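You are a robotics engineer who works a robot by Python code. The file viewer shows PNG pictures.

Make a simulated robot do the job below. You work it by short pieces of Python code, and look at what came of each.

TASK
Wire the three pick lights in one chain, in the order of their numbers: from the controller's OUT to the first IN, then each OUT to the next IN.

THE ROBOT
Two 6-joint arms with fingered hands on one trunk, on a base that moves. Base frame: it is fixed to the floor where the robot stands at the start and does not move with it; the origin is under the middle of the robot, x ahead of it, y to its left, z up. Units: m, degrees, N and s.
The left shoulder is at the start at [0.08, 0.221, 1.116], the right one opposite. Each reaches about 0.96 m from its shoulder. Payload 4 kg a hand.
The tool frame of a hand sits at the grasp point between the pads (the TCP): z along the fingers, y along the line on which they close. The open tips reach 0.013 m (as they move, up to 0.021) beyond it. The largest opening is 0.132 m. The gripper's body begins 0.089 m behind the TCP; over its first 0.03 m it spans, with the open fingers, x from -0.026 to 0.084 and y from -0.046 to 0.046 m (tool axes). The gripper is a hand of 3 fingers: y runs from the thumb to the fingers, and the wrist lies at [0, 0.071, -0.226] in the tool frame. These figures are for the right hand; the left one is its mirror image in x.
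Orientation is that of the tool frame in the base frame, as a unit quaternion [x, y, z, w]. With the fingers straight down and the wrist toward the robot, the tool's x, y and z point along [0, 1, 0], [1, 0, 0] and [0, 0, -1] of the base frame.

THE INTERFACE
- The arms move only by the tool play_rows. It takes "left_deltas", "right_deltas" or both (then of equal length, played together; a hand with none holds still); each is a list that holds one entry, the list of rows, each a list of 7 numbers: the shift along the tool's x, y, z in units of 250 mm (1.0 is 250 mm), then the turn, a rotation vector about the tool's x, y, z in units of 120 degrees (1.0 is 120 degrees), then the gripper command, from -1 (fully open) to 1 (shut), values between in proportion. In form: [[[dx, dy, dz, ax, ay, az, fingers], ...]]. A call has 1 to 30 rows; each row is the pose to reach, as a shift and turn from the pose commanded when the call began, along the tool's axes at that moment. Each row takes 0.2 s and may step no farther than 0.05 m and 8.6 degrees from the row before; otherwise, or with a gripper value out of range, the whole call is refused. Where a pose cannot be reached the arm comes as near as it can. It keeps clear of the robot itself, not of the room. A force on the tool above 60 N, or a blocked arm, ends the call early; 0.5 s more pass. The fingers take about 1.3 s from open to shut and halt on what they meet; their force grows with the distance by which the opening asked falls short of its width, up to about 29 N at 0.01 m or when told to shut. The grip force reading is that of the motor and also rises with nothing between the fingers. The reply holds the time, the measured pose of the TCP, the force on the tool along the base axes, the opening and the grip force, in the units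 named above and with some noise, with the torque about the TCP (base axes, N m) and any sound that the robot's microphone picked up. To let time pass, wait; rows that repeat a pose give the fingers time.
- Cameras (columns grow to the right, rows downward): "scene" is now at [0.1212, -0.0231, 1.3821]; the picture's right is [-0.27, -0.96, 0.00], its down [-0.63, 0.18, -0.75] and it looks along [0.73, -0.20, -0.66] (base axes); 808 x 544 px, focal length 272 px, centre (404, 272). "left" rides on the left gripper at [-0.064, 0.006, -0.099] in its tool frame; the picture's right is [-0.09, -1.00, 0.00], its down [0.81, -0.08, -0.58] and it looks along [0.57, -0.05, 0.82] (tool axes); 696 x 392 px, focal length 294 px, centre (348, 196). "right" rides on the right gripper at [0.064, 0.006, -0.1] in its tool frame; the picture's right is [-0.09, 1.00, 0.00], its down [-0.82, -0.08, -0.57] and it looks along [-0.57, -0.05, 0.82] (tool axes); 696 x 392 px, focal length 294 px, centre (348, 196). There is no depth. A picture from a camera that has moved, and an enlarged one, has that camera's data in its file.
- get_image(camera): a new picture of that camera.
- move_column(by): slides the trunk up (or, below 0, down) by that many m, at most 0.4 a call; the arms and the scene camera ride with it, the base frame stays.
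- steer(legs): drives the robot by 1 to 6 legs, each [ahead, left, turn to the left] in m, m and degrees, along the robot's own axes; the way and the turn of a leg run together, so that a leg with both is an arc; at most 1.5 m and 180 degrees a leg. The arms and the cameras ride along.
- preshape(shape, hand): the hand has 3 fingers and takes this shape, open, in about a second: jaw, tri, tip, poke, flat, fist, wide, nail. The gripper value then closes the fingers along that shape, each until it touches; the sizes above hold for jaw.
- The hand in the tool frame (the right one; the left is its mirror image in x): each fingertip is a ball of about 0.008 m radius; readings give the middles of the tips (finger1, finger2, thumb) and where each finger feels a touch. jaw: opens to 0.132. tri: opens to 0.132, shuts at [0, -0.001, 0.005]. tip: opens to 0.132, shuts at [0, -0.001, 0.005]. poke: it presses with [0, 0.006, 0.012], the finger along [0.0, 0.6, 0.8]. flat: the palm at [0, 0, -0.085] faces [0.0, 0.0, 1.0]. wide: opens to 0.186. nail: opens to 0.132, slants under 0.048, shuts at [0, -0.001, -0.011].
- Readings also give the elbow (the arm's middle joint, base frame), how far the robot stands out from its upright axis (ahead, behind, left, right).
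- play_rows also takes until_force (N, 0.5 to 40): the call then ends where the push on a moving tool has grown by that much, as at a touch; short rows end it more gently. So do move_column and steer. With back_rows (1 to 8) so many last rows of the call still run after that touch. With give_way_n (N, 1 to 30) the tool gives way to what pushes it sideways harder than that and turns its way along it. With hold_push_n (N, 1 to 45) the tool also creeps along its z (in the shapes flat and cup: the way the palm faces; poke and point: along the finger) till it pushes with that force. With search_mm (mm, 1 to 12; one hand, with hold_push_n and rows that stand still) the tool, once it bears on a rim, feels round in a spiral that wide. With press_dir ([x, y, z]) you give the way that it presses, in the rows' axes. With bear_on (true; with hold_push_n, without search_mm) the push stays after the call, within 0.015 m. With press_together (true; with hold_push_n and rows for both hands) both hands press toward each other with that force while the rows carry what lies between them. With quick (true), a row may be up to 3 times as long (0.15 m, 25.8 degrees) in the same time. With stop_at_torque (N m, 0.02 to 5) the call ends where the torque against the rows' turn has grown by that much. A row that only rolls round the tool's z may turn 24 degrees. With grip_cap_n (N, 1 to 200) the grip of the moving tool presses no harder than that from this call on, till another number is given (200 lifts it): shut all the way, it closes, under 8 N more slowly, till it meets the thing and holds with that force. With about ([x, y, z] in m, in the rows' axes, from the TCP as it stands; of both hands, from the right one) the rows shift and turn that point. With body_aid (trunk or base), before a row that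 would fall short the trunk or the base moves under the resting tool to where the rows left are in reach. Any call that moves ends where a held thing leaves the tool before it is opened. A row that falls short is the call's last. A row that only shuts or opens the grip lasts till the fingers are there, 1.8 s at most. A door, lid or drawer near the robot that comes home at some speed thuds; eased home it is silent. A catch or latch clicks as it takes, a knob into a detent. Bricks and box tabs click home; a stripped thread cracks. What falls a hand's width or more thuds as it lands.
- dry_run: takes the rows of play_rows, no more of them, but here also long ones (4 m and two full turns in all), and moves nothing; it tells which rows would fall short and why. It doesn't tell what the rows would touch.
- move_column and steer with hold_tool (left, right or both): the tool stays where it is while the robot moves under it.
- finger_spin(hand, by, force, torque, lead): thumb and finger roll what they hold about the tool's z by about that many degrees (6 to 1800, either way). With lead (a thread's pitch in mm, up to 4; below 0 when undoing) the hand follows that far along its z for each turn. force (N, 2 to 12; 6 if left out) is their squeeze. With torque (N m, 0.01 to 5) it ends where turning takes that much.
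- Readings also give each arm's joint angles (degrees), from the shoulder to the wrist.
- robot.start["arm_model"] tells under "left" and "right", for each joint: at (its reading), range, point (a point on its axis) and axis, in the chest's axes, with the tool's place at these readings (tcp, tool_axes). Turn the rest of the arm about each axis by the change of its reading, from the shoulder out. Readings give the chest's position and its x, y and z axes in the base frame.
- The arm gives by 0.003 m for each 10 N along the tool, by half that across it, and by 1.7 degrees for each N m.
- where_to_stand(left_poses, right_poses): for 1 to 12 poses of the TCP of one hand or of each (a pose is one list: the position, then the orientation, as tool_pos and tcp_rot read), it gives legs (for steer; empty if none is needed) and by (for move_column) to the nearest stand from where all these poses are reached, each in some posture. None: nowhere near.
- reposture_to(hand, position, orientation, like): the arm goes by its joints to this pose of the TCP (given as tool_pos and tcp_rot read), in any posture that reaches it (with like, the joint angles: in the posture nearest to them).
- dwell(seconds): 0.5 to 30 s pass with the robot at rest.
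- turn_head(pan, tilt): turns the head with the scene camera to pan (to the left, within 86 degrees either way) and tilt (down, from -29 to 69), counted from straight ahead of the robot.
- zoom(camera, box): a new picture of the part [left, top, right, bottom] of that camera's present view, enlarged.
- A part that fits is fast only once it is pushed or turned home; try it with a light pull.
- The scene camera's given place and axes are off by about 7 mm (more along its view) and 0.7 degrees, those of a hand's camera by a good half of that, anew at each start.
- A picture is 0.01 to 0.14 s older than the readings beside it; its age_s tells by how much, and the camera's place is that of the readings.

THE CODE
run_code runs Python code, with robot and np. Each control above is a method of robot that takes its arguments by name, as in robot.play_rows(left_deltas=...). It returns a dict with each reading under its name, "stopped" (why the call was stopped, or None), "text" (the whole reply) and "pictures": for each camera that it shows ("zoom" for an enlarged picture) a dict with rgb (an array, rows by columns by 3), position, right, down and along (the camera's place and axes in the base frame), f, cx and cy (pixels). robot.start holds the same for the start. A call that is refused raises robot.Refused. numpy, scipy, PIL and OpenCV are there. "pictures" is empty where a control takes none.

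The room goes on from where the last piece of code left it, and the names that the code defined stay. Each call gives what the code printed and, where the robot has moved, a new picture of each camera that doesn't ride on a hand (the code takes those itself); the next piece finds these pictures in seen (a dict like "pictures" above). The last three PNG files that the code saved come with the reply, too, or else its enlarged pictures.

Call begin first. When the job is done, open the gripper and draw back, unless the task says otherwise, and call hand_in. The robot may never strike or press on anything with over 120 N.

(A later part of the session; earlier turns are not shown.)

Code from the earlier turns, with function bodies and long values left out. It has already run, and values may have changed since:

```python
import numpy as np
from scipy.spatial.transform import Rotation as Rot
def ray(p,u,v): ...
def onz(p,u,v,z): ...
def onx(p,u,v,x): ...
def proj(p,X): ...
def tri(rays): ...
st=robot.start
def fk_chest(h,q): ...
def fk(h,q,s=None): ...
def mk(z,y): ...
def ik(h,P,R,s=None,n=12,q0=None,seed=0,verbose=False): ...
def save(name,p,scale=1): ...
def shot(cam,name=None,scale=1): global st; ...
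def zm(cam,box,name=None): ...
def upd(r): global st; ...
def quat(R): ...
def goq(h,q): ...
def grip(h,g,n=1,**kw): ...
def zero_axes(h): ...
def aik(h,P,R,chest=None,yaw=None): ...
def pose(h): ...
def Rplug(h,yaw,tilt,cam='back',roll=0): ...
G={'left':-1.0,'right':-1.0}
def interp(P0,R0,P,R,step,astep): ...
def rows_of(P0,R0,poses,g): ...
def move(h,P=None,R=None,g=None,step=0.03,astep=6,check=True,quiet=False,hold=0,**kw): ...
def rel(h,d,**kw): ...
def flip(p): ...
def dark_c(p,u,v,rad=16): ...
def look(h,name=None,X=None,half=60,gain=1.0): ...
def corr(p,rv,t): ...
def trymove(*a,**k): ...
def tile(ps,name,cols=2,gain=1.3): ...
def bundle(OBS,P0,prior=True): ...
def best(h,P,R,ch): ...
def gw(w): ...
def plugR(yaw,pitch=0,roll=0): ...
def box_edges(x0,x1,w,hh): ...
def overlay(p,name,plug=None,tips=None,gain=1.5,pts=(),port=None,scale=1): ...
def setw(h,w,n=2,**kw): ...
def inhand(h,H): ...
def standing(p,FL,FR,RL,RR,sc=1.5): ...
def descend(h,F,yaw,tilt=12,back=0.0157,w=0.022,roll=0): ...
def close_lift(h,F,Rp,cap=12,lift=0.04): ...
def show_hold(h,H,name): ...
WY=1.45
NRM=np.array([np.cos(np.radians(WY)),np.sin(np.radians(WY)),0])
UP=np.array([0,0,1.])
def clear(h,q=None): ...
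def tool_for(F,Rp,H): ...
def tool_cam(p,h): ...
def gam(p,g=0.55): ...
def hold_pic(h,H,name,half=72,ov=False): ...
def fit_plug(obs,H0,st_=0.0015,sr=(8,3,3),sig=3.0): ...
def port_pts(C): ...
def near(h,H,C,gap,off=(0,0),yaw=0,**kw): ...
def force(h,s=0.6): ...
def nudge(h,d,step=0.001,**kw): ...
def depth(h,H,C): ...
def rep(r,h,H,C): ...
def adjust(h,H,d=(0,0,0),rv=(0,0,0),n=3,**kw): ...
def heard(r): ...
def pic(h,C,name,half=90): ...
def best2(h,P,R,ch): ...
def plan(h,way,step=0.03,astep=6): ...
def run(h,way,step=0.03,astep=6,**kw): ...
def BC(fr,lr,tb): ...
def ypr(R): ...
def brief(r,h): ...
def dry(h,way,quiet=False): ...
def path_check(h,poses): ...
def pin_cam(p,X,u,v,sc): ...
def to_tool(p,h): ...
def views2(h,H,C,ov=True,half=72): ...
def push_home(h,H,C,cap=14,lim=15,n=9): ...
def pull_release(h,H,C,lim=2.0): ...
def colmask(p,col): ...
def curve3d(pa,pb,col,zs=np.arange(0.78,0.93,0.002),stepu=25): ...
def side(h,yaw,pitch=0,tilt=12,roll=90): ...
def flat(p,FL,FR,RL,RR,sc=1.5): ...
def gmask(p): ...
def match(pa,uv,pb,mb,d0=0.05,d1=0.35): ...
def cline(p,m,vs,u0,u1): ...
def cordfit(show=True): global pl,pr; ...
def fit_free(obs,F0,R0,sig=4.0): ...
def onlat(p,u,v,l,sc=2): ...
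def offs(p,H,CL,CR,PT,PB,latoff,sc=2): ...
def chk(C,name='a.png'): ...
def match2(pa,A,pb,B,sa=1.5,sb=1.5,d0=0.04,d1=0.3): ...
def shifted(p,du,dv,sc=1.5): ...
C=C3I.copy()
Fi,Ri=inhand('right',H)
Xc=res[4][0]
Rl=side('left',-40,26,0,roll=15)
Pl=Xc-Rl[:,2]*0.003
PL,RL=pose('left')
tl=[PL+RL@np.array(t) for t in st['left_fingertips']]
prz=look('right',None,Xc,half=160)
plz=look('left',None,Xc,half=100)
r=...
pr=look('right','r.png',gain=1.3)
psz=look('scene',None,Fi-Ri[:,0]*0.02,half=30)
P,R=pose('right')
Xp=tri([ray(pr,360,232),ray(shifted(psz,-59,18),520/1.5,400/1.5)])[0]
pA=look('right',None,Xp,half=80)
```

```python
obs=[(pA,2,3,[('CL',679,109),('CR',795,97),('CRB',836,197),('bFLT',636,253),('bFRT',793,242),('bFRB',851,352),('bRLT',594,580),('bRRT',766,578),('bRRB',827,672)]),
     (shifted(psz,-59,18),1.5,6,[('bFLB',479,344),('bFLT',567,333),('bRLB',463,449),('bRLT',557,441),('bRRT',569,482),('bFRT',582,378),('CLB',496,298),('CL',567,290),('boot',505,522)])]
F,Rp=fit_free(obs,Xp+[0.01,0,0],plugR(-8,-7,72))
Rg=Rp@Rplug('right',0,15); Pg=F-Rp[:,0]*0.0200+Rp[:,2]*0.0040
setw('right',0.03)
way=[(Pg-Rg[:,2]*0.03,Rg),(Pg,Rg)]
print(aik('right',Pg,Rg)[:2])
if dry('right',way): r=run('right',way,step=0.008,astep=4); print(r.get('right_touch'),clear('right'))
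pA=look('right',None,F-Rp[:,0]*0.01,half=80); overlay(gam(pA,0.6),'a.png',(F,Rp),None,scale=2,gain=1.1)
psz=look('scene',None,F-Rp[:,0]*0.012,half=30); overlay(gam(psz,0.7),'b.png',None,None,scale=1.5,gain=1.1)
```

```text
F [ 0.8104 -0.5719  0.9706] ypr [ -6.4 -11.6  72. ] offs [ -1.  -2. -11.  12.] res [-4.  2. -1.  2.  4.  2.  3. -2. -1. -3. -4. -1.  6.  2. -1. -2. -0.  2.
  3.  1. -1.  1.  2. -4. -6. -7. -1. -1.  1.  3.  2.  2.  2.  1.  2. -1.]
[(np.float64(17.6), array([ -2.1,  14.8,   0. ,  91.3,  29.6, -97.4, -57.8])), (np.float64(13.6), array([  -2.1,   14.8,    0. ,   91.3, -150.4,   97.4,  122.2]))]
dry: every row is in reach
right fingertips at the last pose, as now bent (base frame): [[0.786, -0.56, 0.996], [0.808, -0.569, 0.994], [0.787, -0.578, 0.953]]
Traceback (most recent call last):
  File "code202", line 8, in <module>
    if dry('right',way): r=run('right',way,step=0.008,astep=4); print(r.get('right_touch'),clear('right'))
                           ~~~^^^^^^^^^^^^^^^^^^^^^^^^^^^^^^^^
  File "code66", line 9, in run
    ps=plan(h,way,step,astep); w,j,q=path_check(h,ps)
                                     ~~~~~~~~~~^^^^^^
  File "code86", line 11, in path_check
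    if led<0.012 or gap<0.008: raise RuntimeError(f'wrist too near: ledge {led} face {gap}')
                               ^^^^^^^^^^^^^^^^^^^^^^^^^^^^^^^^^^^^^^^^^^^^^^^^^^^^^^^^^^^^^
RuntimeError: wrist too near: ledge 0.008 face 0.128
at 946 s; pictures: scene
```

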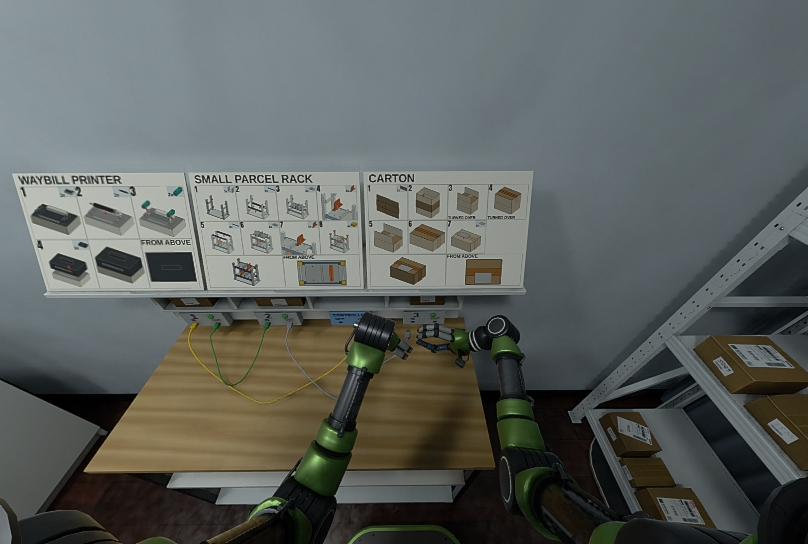

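```python
PL,RL=pose('left'); z0=st['chest position'][2]
r=upd(robot.move_column(by=-0.03)); print(r['stopped'],r['chest position'],pose('left')[0]-PL)
F=F+[0,0,-0.03]
Pg=F-Rp[:,0]*0.0200+Rp[:,2]*0.0040
way=[(Pg-Rg[:,2]*0.03,Rg),(Pg,Rg)]
if dry('right',way): r=run('right',way,step=0.008,astep=4); print(r.get('right_touch'),clear('right'))
pA=look('right',None,F-Rp[:,0]*0.01,half=80); overlay(gam(pA,0.6),'a.png',(F,Rp),None,scale=2,gain=1.1)
psz=look('scene',None,F-Rp[:,0]*0.012,half=30); overlay(gam(psz,0.7),'b.png',None,None,scale=1.5,gain=1.1)
```

```text
None [0.1856, -0.564, 1.3855] [-0.0012 -0.0005 -0.0288]
dry: every row is in reach
right fingertips at the last pose, as now bent (base frame): [[0.787, -0.558, 0.968], [0.81, -0.566, 0.965], [0.787, -0.577, 0.923]]
right t 949.8 stop None pos [0.791, -0.5735, 0.9458] F [0.1, 1.1, 0.6] w 0.029 gf 0.0 q [-2.0, 14.5, 0.0, 91.8, 29.7, -97.7, -57.3] []
None {'wrist': [0.737, -0.755, 1.091], 'dx': np.float64(-0.181), 'gap': np.float64(0.135), 'ledge': np.float64(0.023), 'elbow': [0.399, -0.775, 1.032]}
at 950 s; pictures: scene, a.png, b.png
```

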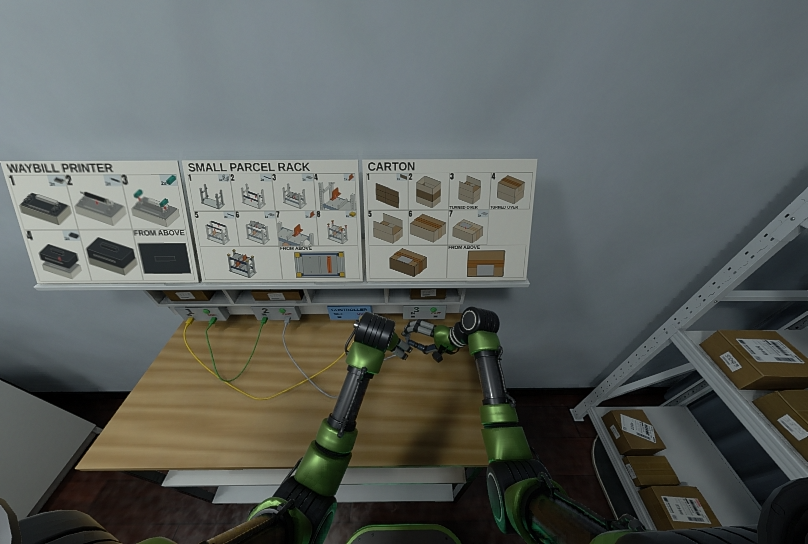

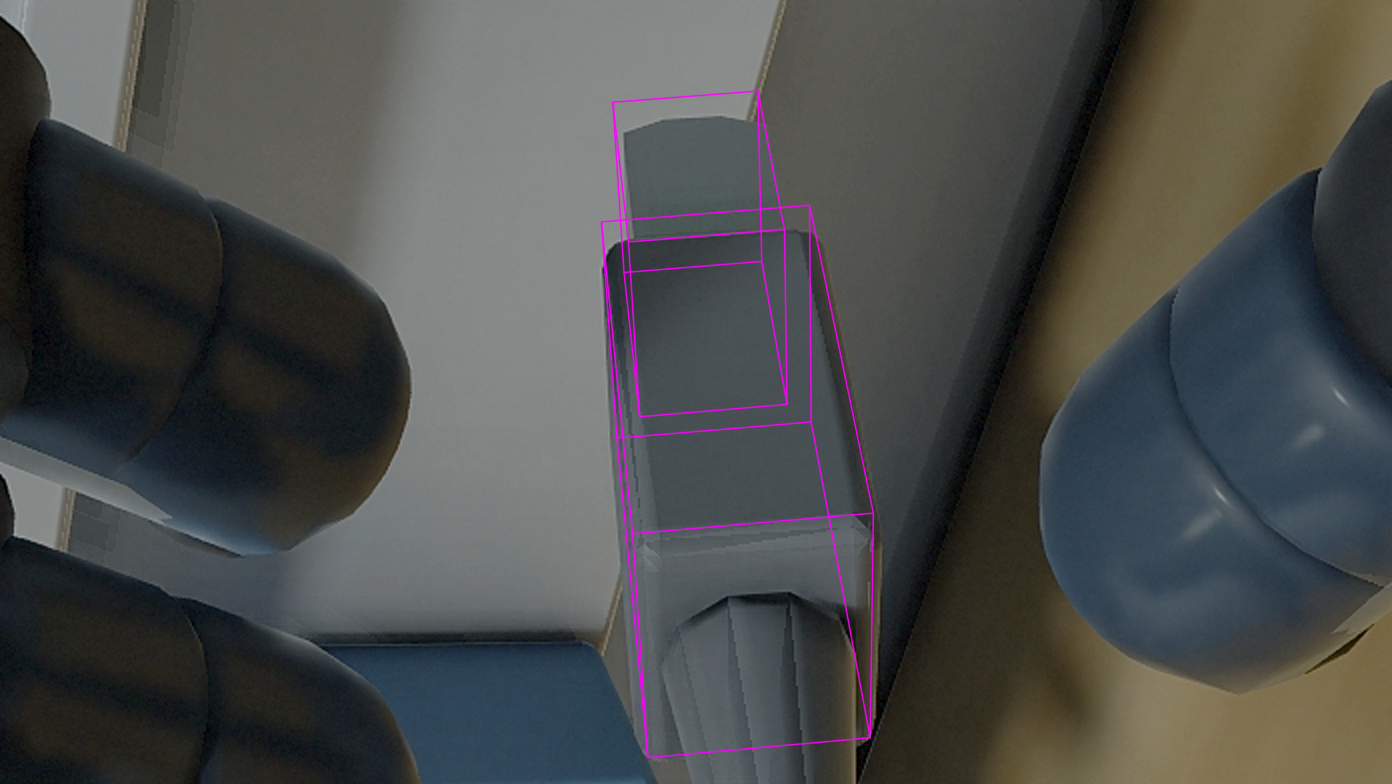

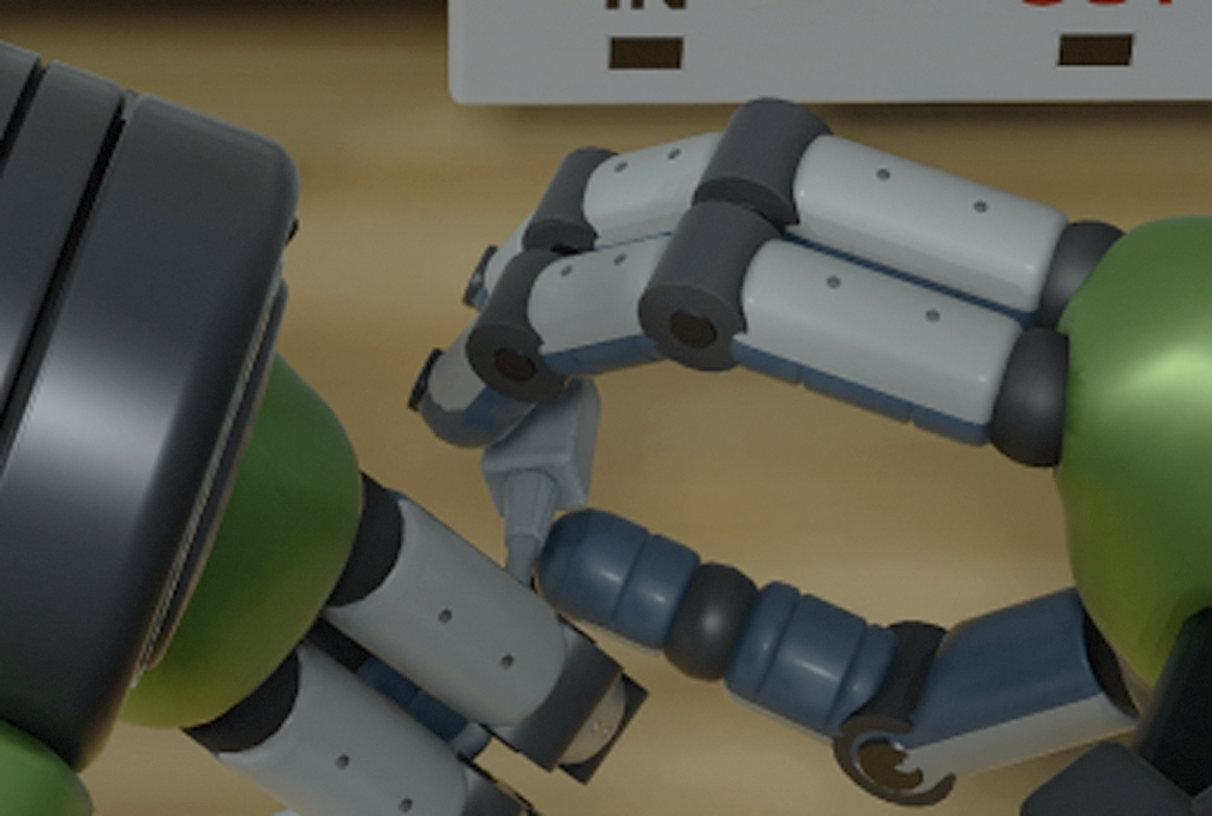

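```python
F=F-Rp[:,0]*0.0007
r=nudge('right',-Rp[:,0]*0.0005)
r=setw('right',0.016,2)
G['right']=1.0; r=grip('right',1.0,3,grip_cap_n=12); brief(r,'right'); print(r['right_fingertips'],r.get('right_touch'))
P,R=pose('right'); H=(R.T@(F-P),R.T@Rp)
r=setw('left',0.025,3); r=setw('left',0.04,2); print(r.get('right_touch'))
PL,RL=pose('left')
move('left',PL-RL[:,2]*0.05,RL,step=0.008)
pl=look('left','l.png',gain=1.4)
q=hold_pic('right',H,'a.png',ov=True,half=80); print(st.get('right_touch'))
```

```text
right t 952.4 stop None pos [0.7909, -0.5737, 0.9459] F [-0.4, -0.6, -0.7] w 0.0121 gf 12.4 q [-2.0, 14.5, 0.0, 91.8, 29.7, -97.6, -57.3] []
[[0.012, 0.0105, 0.0038], [-0.0131, 0.0113, 0.0041], [0.0004, -0.0123, 0.0017]] [[0.0098, 0.0043, 0.0031], [-0.0111, 0.0051, 0.004], [-0.0008, -0.0062, 0.0025]]
[[0.0108, 0.0042, 0.0038], [-0.0107, 0.0063, 0.0032], [-0.0007, -0.0045, 0.0033]]
left t 956.9 stop None pos [0.7354, -0.5327, 0.9942] F [0.1, 0.8, -0.8] w 0.0401 gf 0.1 q [-20.3, 12.2, 0.0, 115.5, -14.5, -94.4, -110.9] []
[[0.0112, 0.005, 0.0036], [-0.0111, 0.0061, 0.0045], [0.0, -0.0051, 0.0029]]
at 957 s; pictures: scene, l.png, a.png
```

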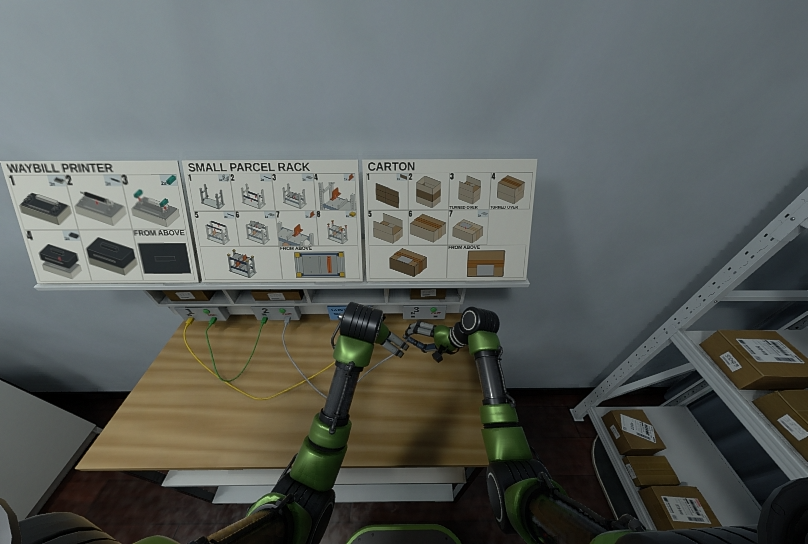

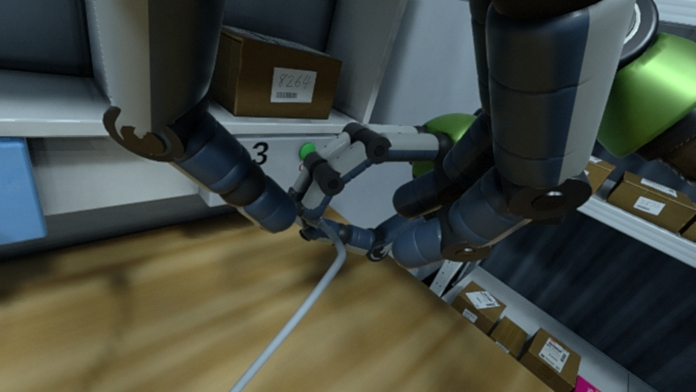

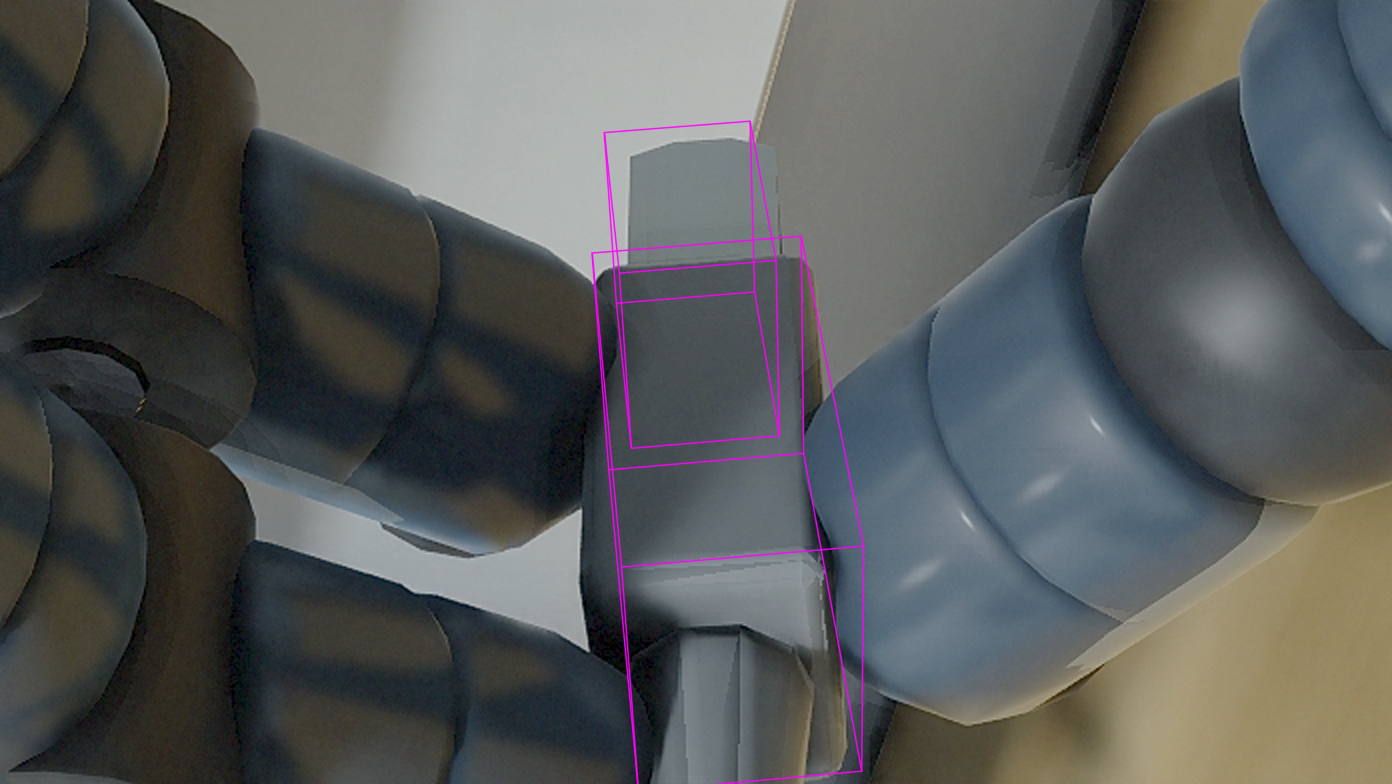

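```python
setw('left',0.06)
way=[(np.array([0.70,-0.47,1.0]),side('left',-20,15,10,roll=55)),(np.array([0.725,-0.44,0.97]),side('left',-10,0,10,roll=86))]
if dry('left',way): r=run('left',way,step=0.02,astep=6)
Pt,Rt=tool_for(np.array([0.82,-0.585,0.945]),plugR(WY,0,90),H)
if dry('right',[(Pt,Rt)]): r=run('right',[(Pt,Rt)],step=0.008,astep=3)
Fi,Ri=inhand('right',H)
pL=look('left',None,Fi-Ri[:,0]*0.007,half=50); overlay(gam(pL,0.5),'b.png',None,None,scale=2,gain=1.1)
q=hold_pic('right',H,'a.png',ov=False,half=80); print(st.get('right_touch'))
```

```text
dry: every row is in reach
left fingertips at the last pose, as now bent (base frame): [[0.712, -0.449, 1.007], [0.736, -0.448, 1.008], [0.724, -0.441, 0.931]]
left t 961.4 stop None pos [0.7238, -0.4392, 0.9703] F [-0.5, -0.1, -0.5] w 0.0595 gf 0.1 q [13.1, 15.3, 0.0, 85.0, 46.8, -107.1, -93.1] []
dry: every row is in reach
right fingertips at the last pose, as now bent (base frame): [[0.79, -0.583, 0.957], [0.814, -0.589, 0.957], [0.801, -0.588, 0.934]]
right t 963.6 stop None pos [0.8017, -0.5898, 0.947] F [0.3, -0.2, 0.4] w 0.0116 gf 12.1 q [4.7, 14.9, 0.0, 79.0, 49.0, -84.4, -80.1] []
[[0.0111, 0.0053, 0.0038], [-0.0116, 0.0054, 0.004], [-0.0015, -0.0054, 0.0023]]
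at 964 s; pictures: scene, b.png, a.png
```

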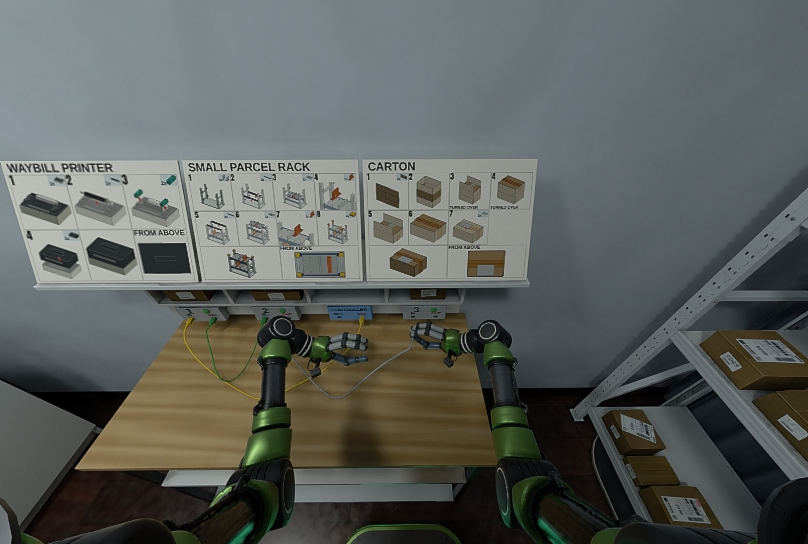

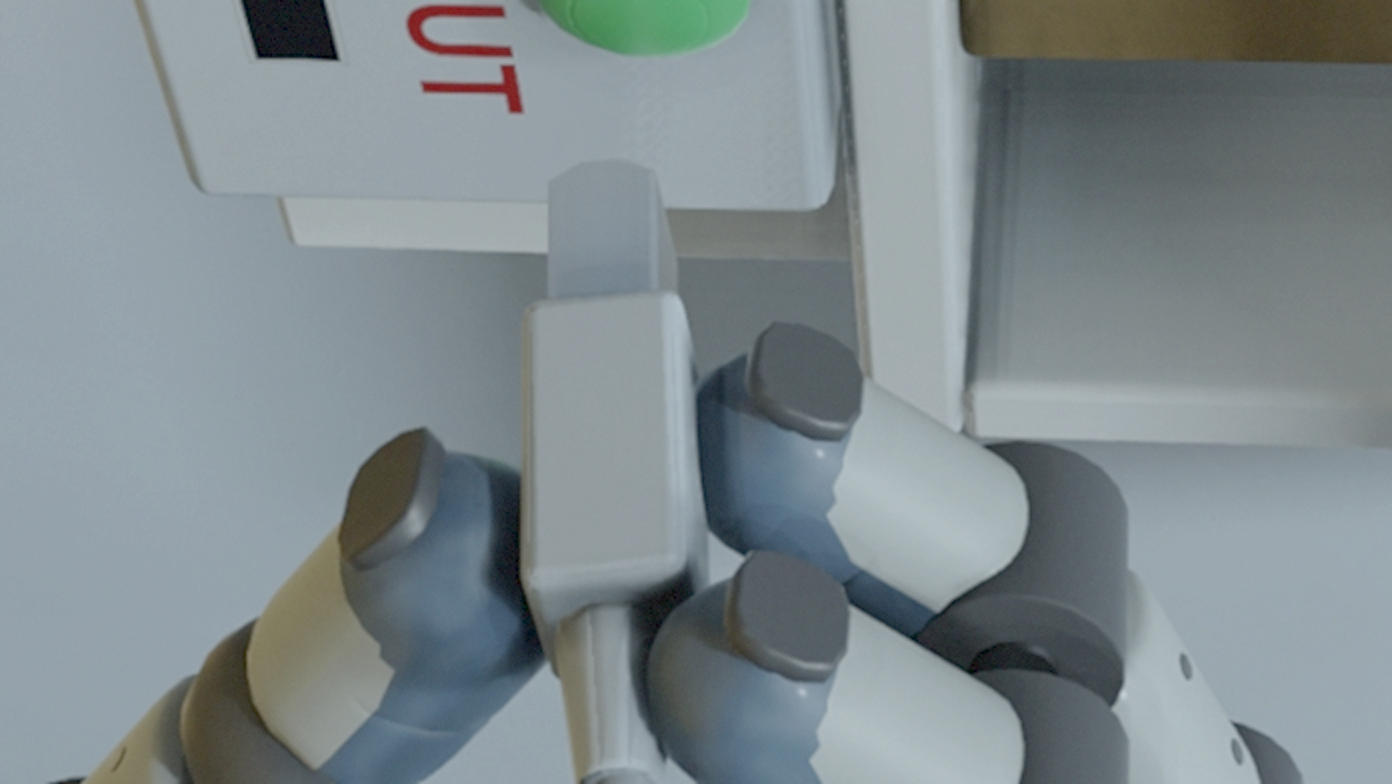

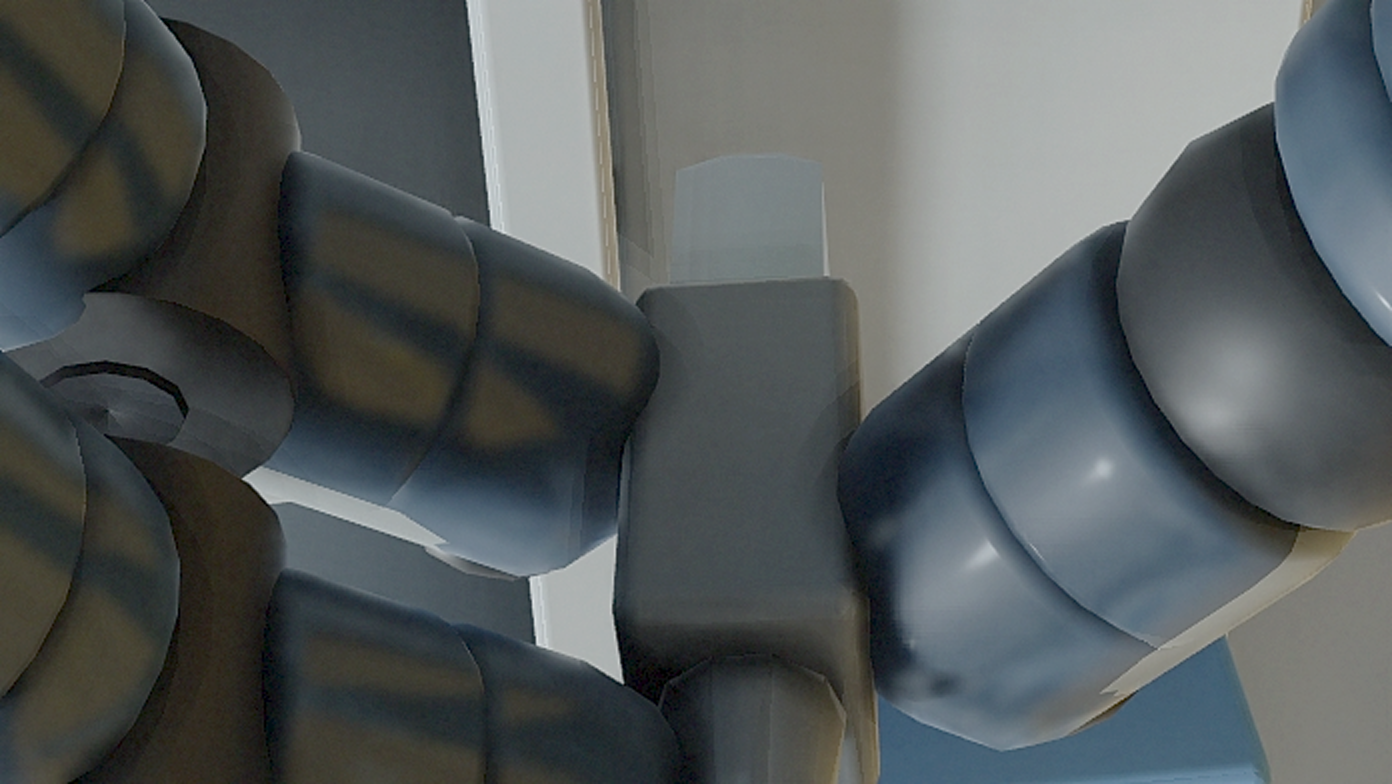

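```python
obs=[(q,2,1,[('CL',677,171),('CR',821,162),('bFLT',642,294),('bFRT',847,282),('bRLT',618,610),('bRRT',857,598)]),
     (to_tool(pL,'right'),2,40,[('bFLB',672,297),('bFRB',529,308),('bRLB',677,565),('bRRB',528,578),('CLB',654,173),('CRB',549,182),('CL',677,262)])]
H0=H; H=fit_free(obs,H[0],H[1]); print(H0[0],H[0],np.degrees(Rot.from_matrix(H0[1].T@H[1]).as_rotvec()))
overlay(gam(q),'c.png',H,None,scale=2,gain=1.2)
Pt,Rt=tool_for(C,plugR(WY,0,90),H); print(Pt,np.round(Rt,2), 'wrist',Pt+Rt@[0,0.071,-0.226])
for cz in (1.30,1.32,1.34): print(cz,best2('right',Pt,Rt,(0.186,-0.563,cz)))
setw('left',0.02)
way=[(np.array([0.68,-0.33,1.04]),side('left',0,5,28,roll=70)),(np.array([0.66,-0.18,1.09]),Rplug('left',5,42,roll=-50))]
if dry('left',way): r=run('left',way)
Pt,Rt=tool_for(C-NRM*0.06,plugR(WY,0,90),H)
way=[(Pt+[0,0,0.06],Rt)]
if dry('right',way): r=run('right',way,step=0.01,astep=3)
r=upd(robot.move_column(by=-0.06)); print(r['stopped'],r['chest position'],pose('right')[0],r['right_joint angles'],r.get('right_touch'))
r=near('right',H,C,0.011); print(clear('right'),r.get('right_touch'))
p2,ps=chk(C)
```

```text
F [-0.0163 -0.0009  0.0078] ypr [-173.9   13.5  175.7] offs [ -0.   0.  -5. -59.] res [-2.  1.  3.  2.  5. -4. -4. -2.  6.  0. -7.  3. -2. -4.  2. -3. -3.  4.
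  1.  2.  3. -1. -2. -0.  1.  2.]
[-0.0173  0.      0.0091] [-0.0163 -0.0009  0.0078] [-2.7568 -1.6438 -6.2564]
[ 0.8955 -0.5912  0.8934] [[-0.97 -0.1   0.21]
 [ 0.21 -0.05  0.98]
 [-0.09  0.99  0.07]] wrist [ 0.8411 -0.8153  0.9474]
1.3 37
1.32 39
1.34 40
dry: every row is in reach
left fingertips at the last pose, as now bent (base frame): [[0.656, -0.2, 1.096], [0.673, -0.187, 1.106], [0.661, -0.169, 1.074]]
left t 968.6 stop None pos [0.6601, -0.1787, 1.0902] F [-0.3, 0.7, -0.2] w 0.02 gf 0.1 q [42.1, 6.9, 0.0, 132.3, 21.7, -113.6, -84.7] []
dry: every row is in reach
right fingertips at the last pose, as now bent (base frame): [[0.823, -0.587, 0.963], [0.846, -0.592, 0.965], [0.837, -0.591, 0.941]]
right t 970.1 stop None pos [0.8347, -0.5926, 0.9521] F [0.2, -0.1, -0.2] w 0.0116 gf 11.9 q [5.4, 21.0, 0.0, 68.3, 53.7, -79.9, -89.6] []
None [0.1851, -0.5628, 1.325] [ 0.8345 -0.5922  0.8916] [5.3, 21.1, 0.0, 68.4, 53.6, -79.9, -89.4] [[0.0102, 0.0056, 0.0043], [-0.0118, 0.0049, 0.0041], [-0.0011, -0.005, 0.0031]]
right t 973.8 stop None pos [0.8725, -0.5926, 0.8943] F [0.9, 0.4, 0.7] w 0.0116 gf 11.9 q [5.2, 28.3, 0.0, 57.1, 54.9, -77.1, -93.1] []
{'wrist': [0.816, -0.818, 0.948], 'dx': np.float64(-0.104), 'gap': np.float64(0.06), 'ledge': np.float64(0.13), 'elbow': [0.479, -0.796, 1.013]} [[0.0106, 0.0047, 0.004], [-0.0115, 0.0049, 0.004], [-0.0011, -0.0051, 0.003]]
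at 974 s; pictures: scene, c.png, a.png, b.png
```

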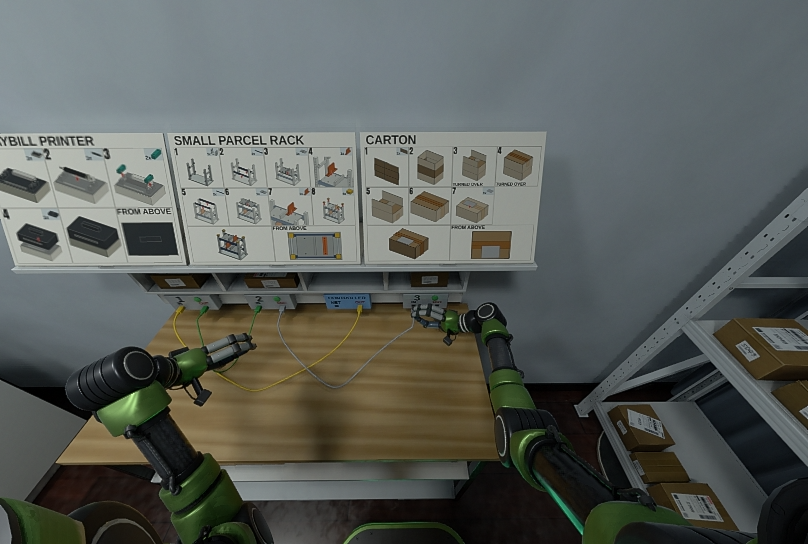

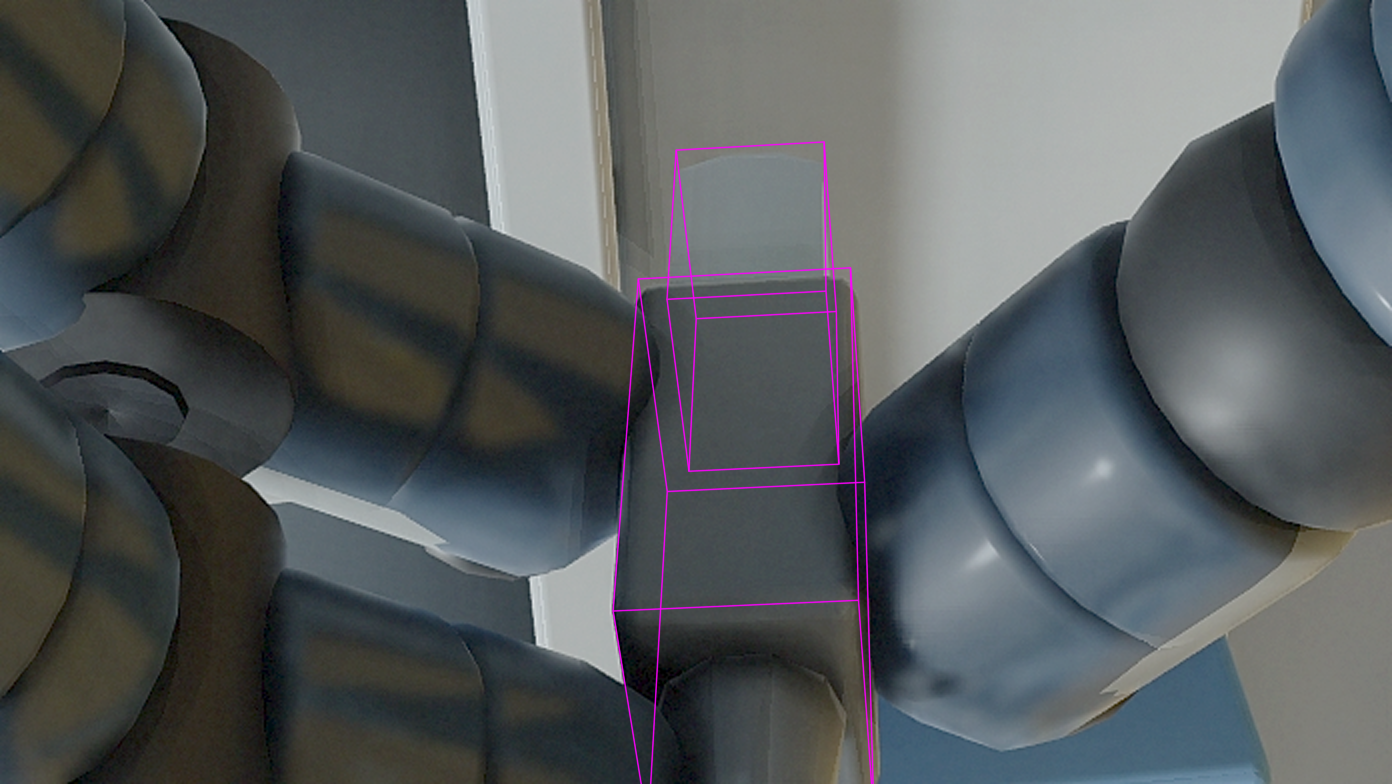

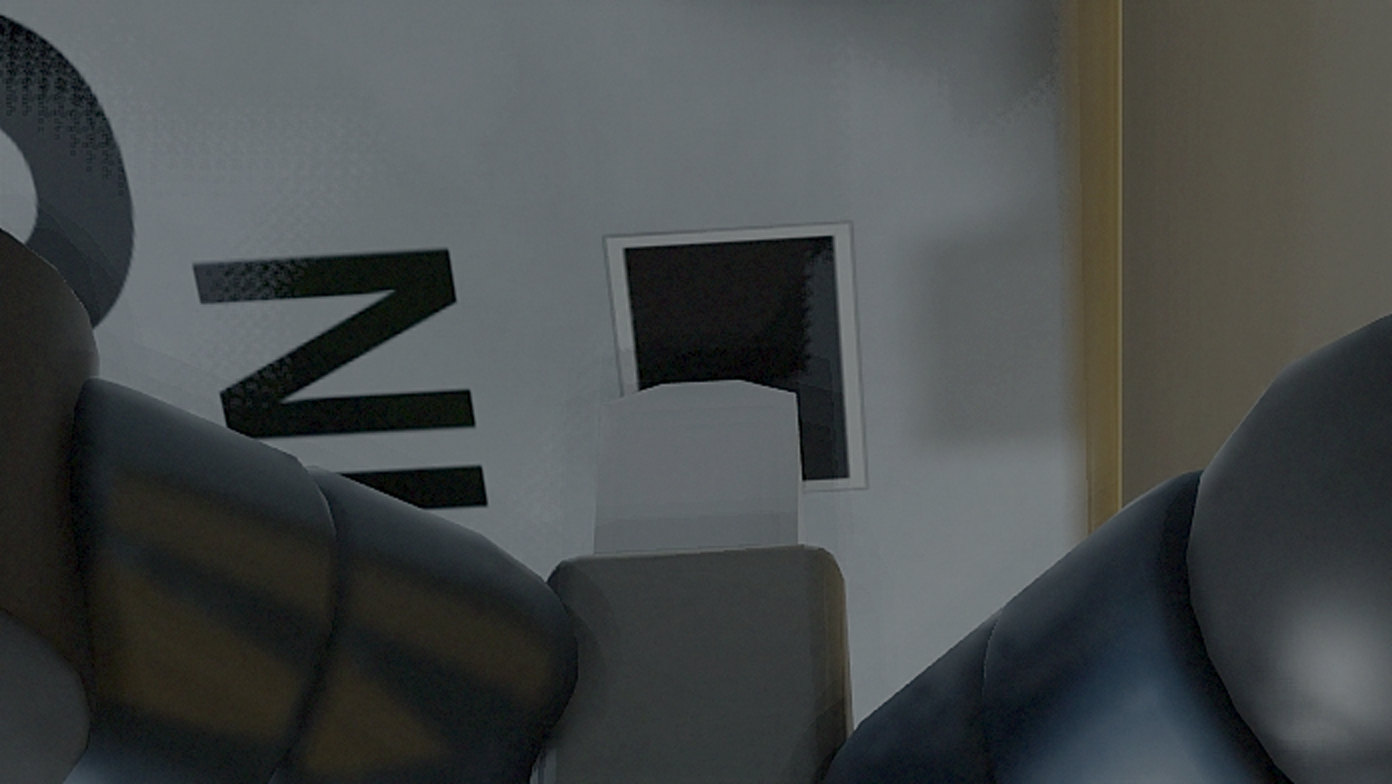

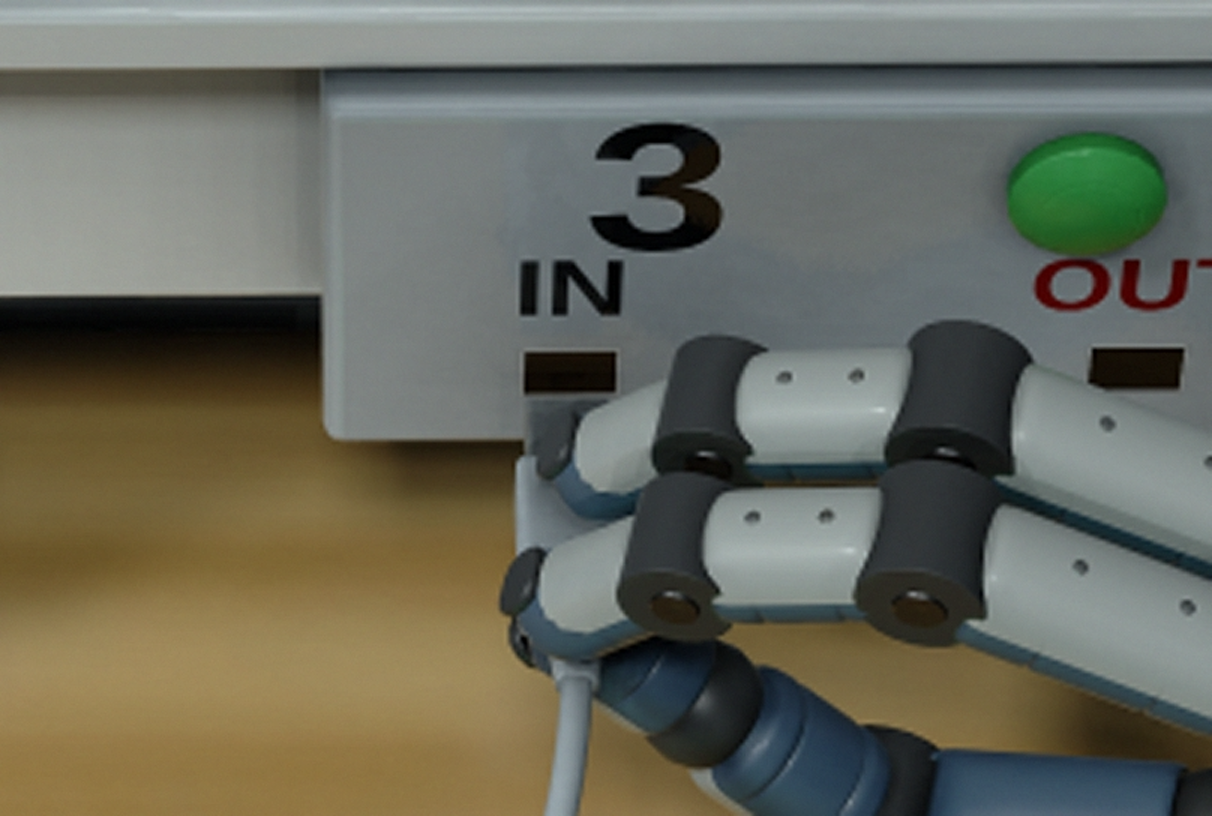

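```python
Cm,gap,dz=offs(p2,H,(603,404),(796,393),(623,249),(833,237),0.0); print(Cm)
r=nudge('right',UP*dz+NRM*(gap-0.0025),step=0.002); force('right')
p2,ps=chk(C)
```

```text
nose h 7.81 port h 8.96 gap to tip 8.47 port above nose -1.06 model err [ 1.4  0.  -0.1]
[ 0.9127 -0.5878  0.8944]
at 976 s; pictures: scene, a.png, b.png
```

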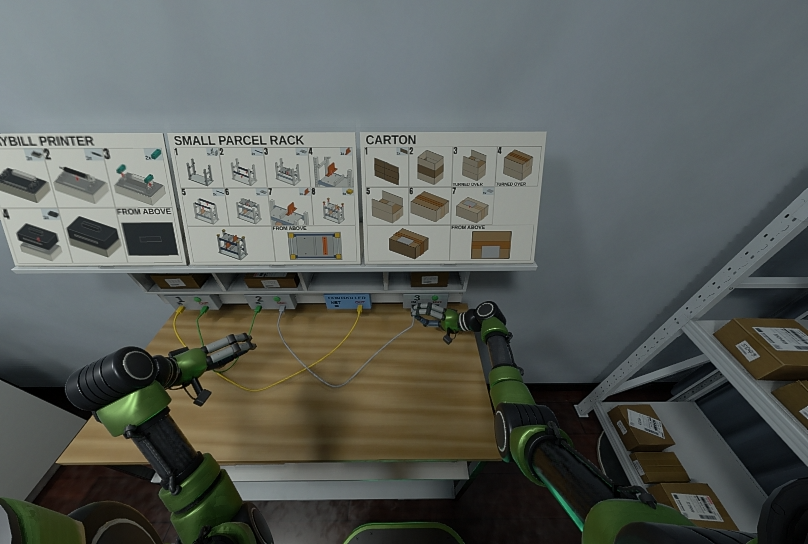

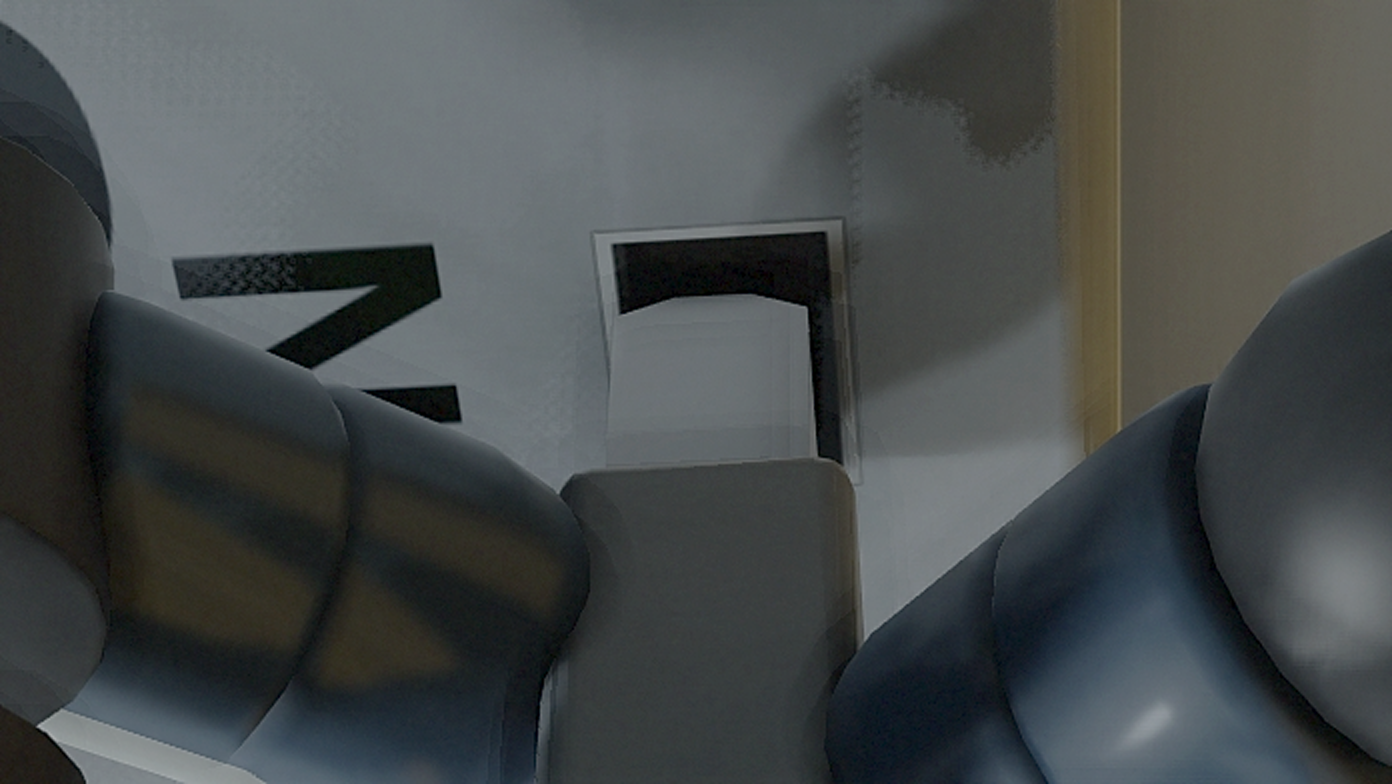

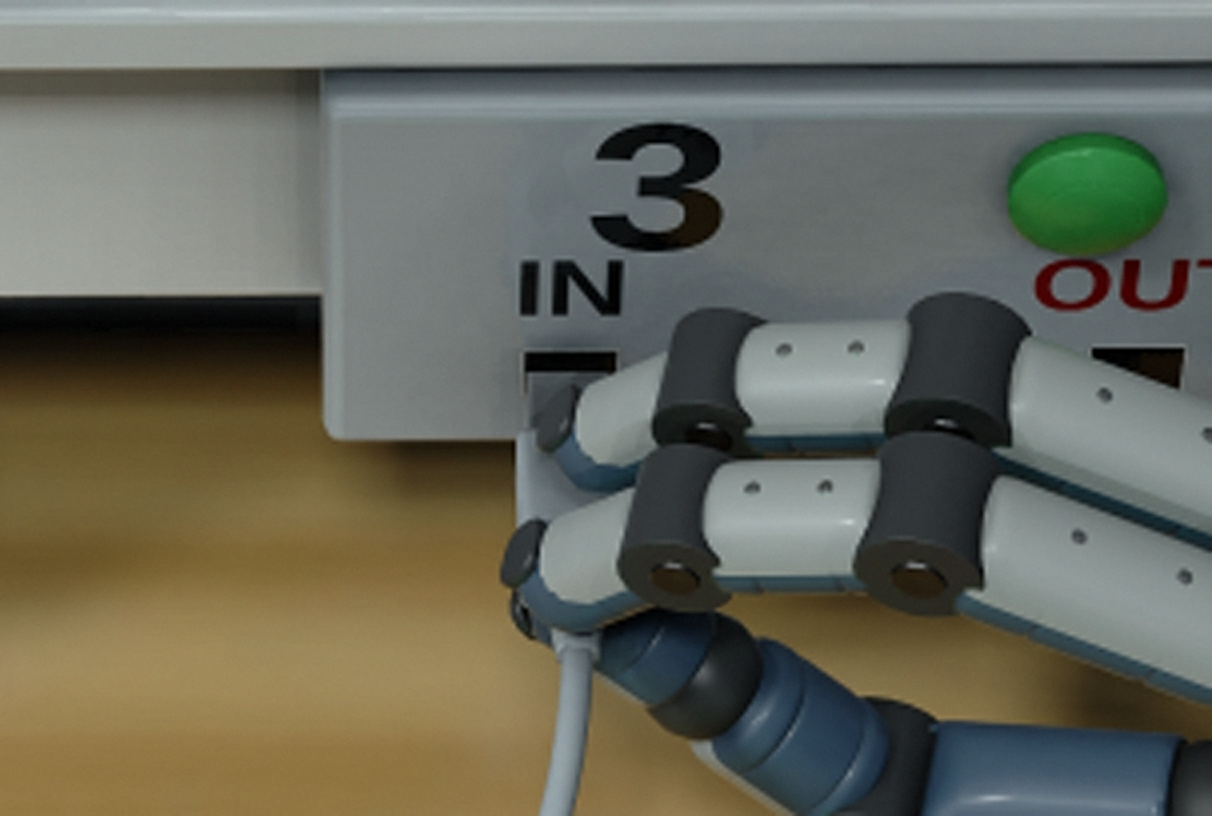

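```python
Cm,gap,dz=offs(p2,H,(614,317),(807,307),(612,244),(826,232),0.0); print(Cm)
r=nudge('right',UP*dz); force('right')
P0=pose('right')[0]
r=nudge('right',NRM*(gap+0.009),step=0.001,until_force=6); rep(r,'right',H,Cm); print((pose('right')[0]-P0)@NRM,force('right'))
p2,ps=chk(C)
```

```text
nose h 7.79 port h 8.83 gap to tip 2.51 port above nose -0.3 model err [1.3 0.  1.3]
[ 0.9121 -0.5883  0.8944]
stop:  | tip in/left/up mm [ 6.2 -1.4 -0.8] F [-5.5, -0.7, -0.1] T [-0.02, 0.0, -0.01] w 0.0116 [[0.0097, 0.0056, 0.0042], [-0.0109, 0.0055, 0.0034], [-0.0013, -0.0044, 0.0035]] []
0.010471333201430563 [-6.19 -1.02  0.25]
at 980 s; pictures: scene, a.png, b.png
```

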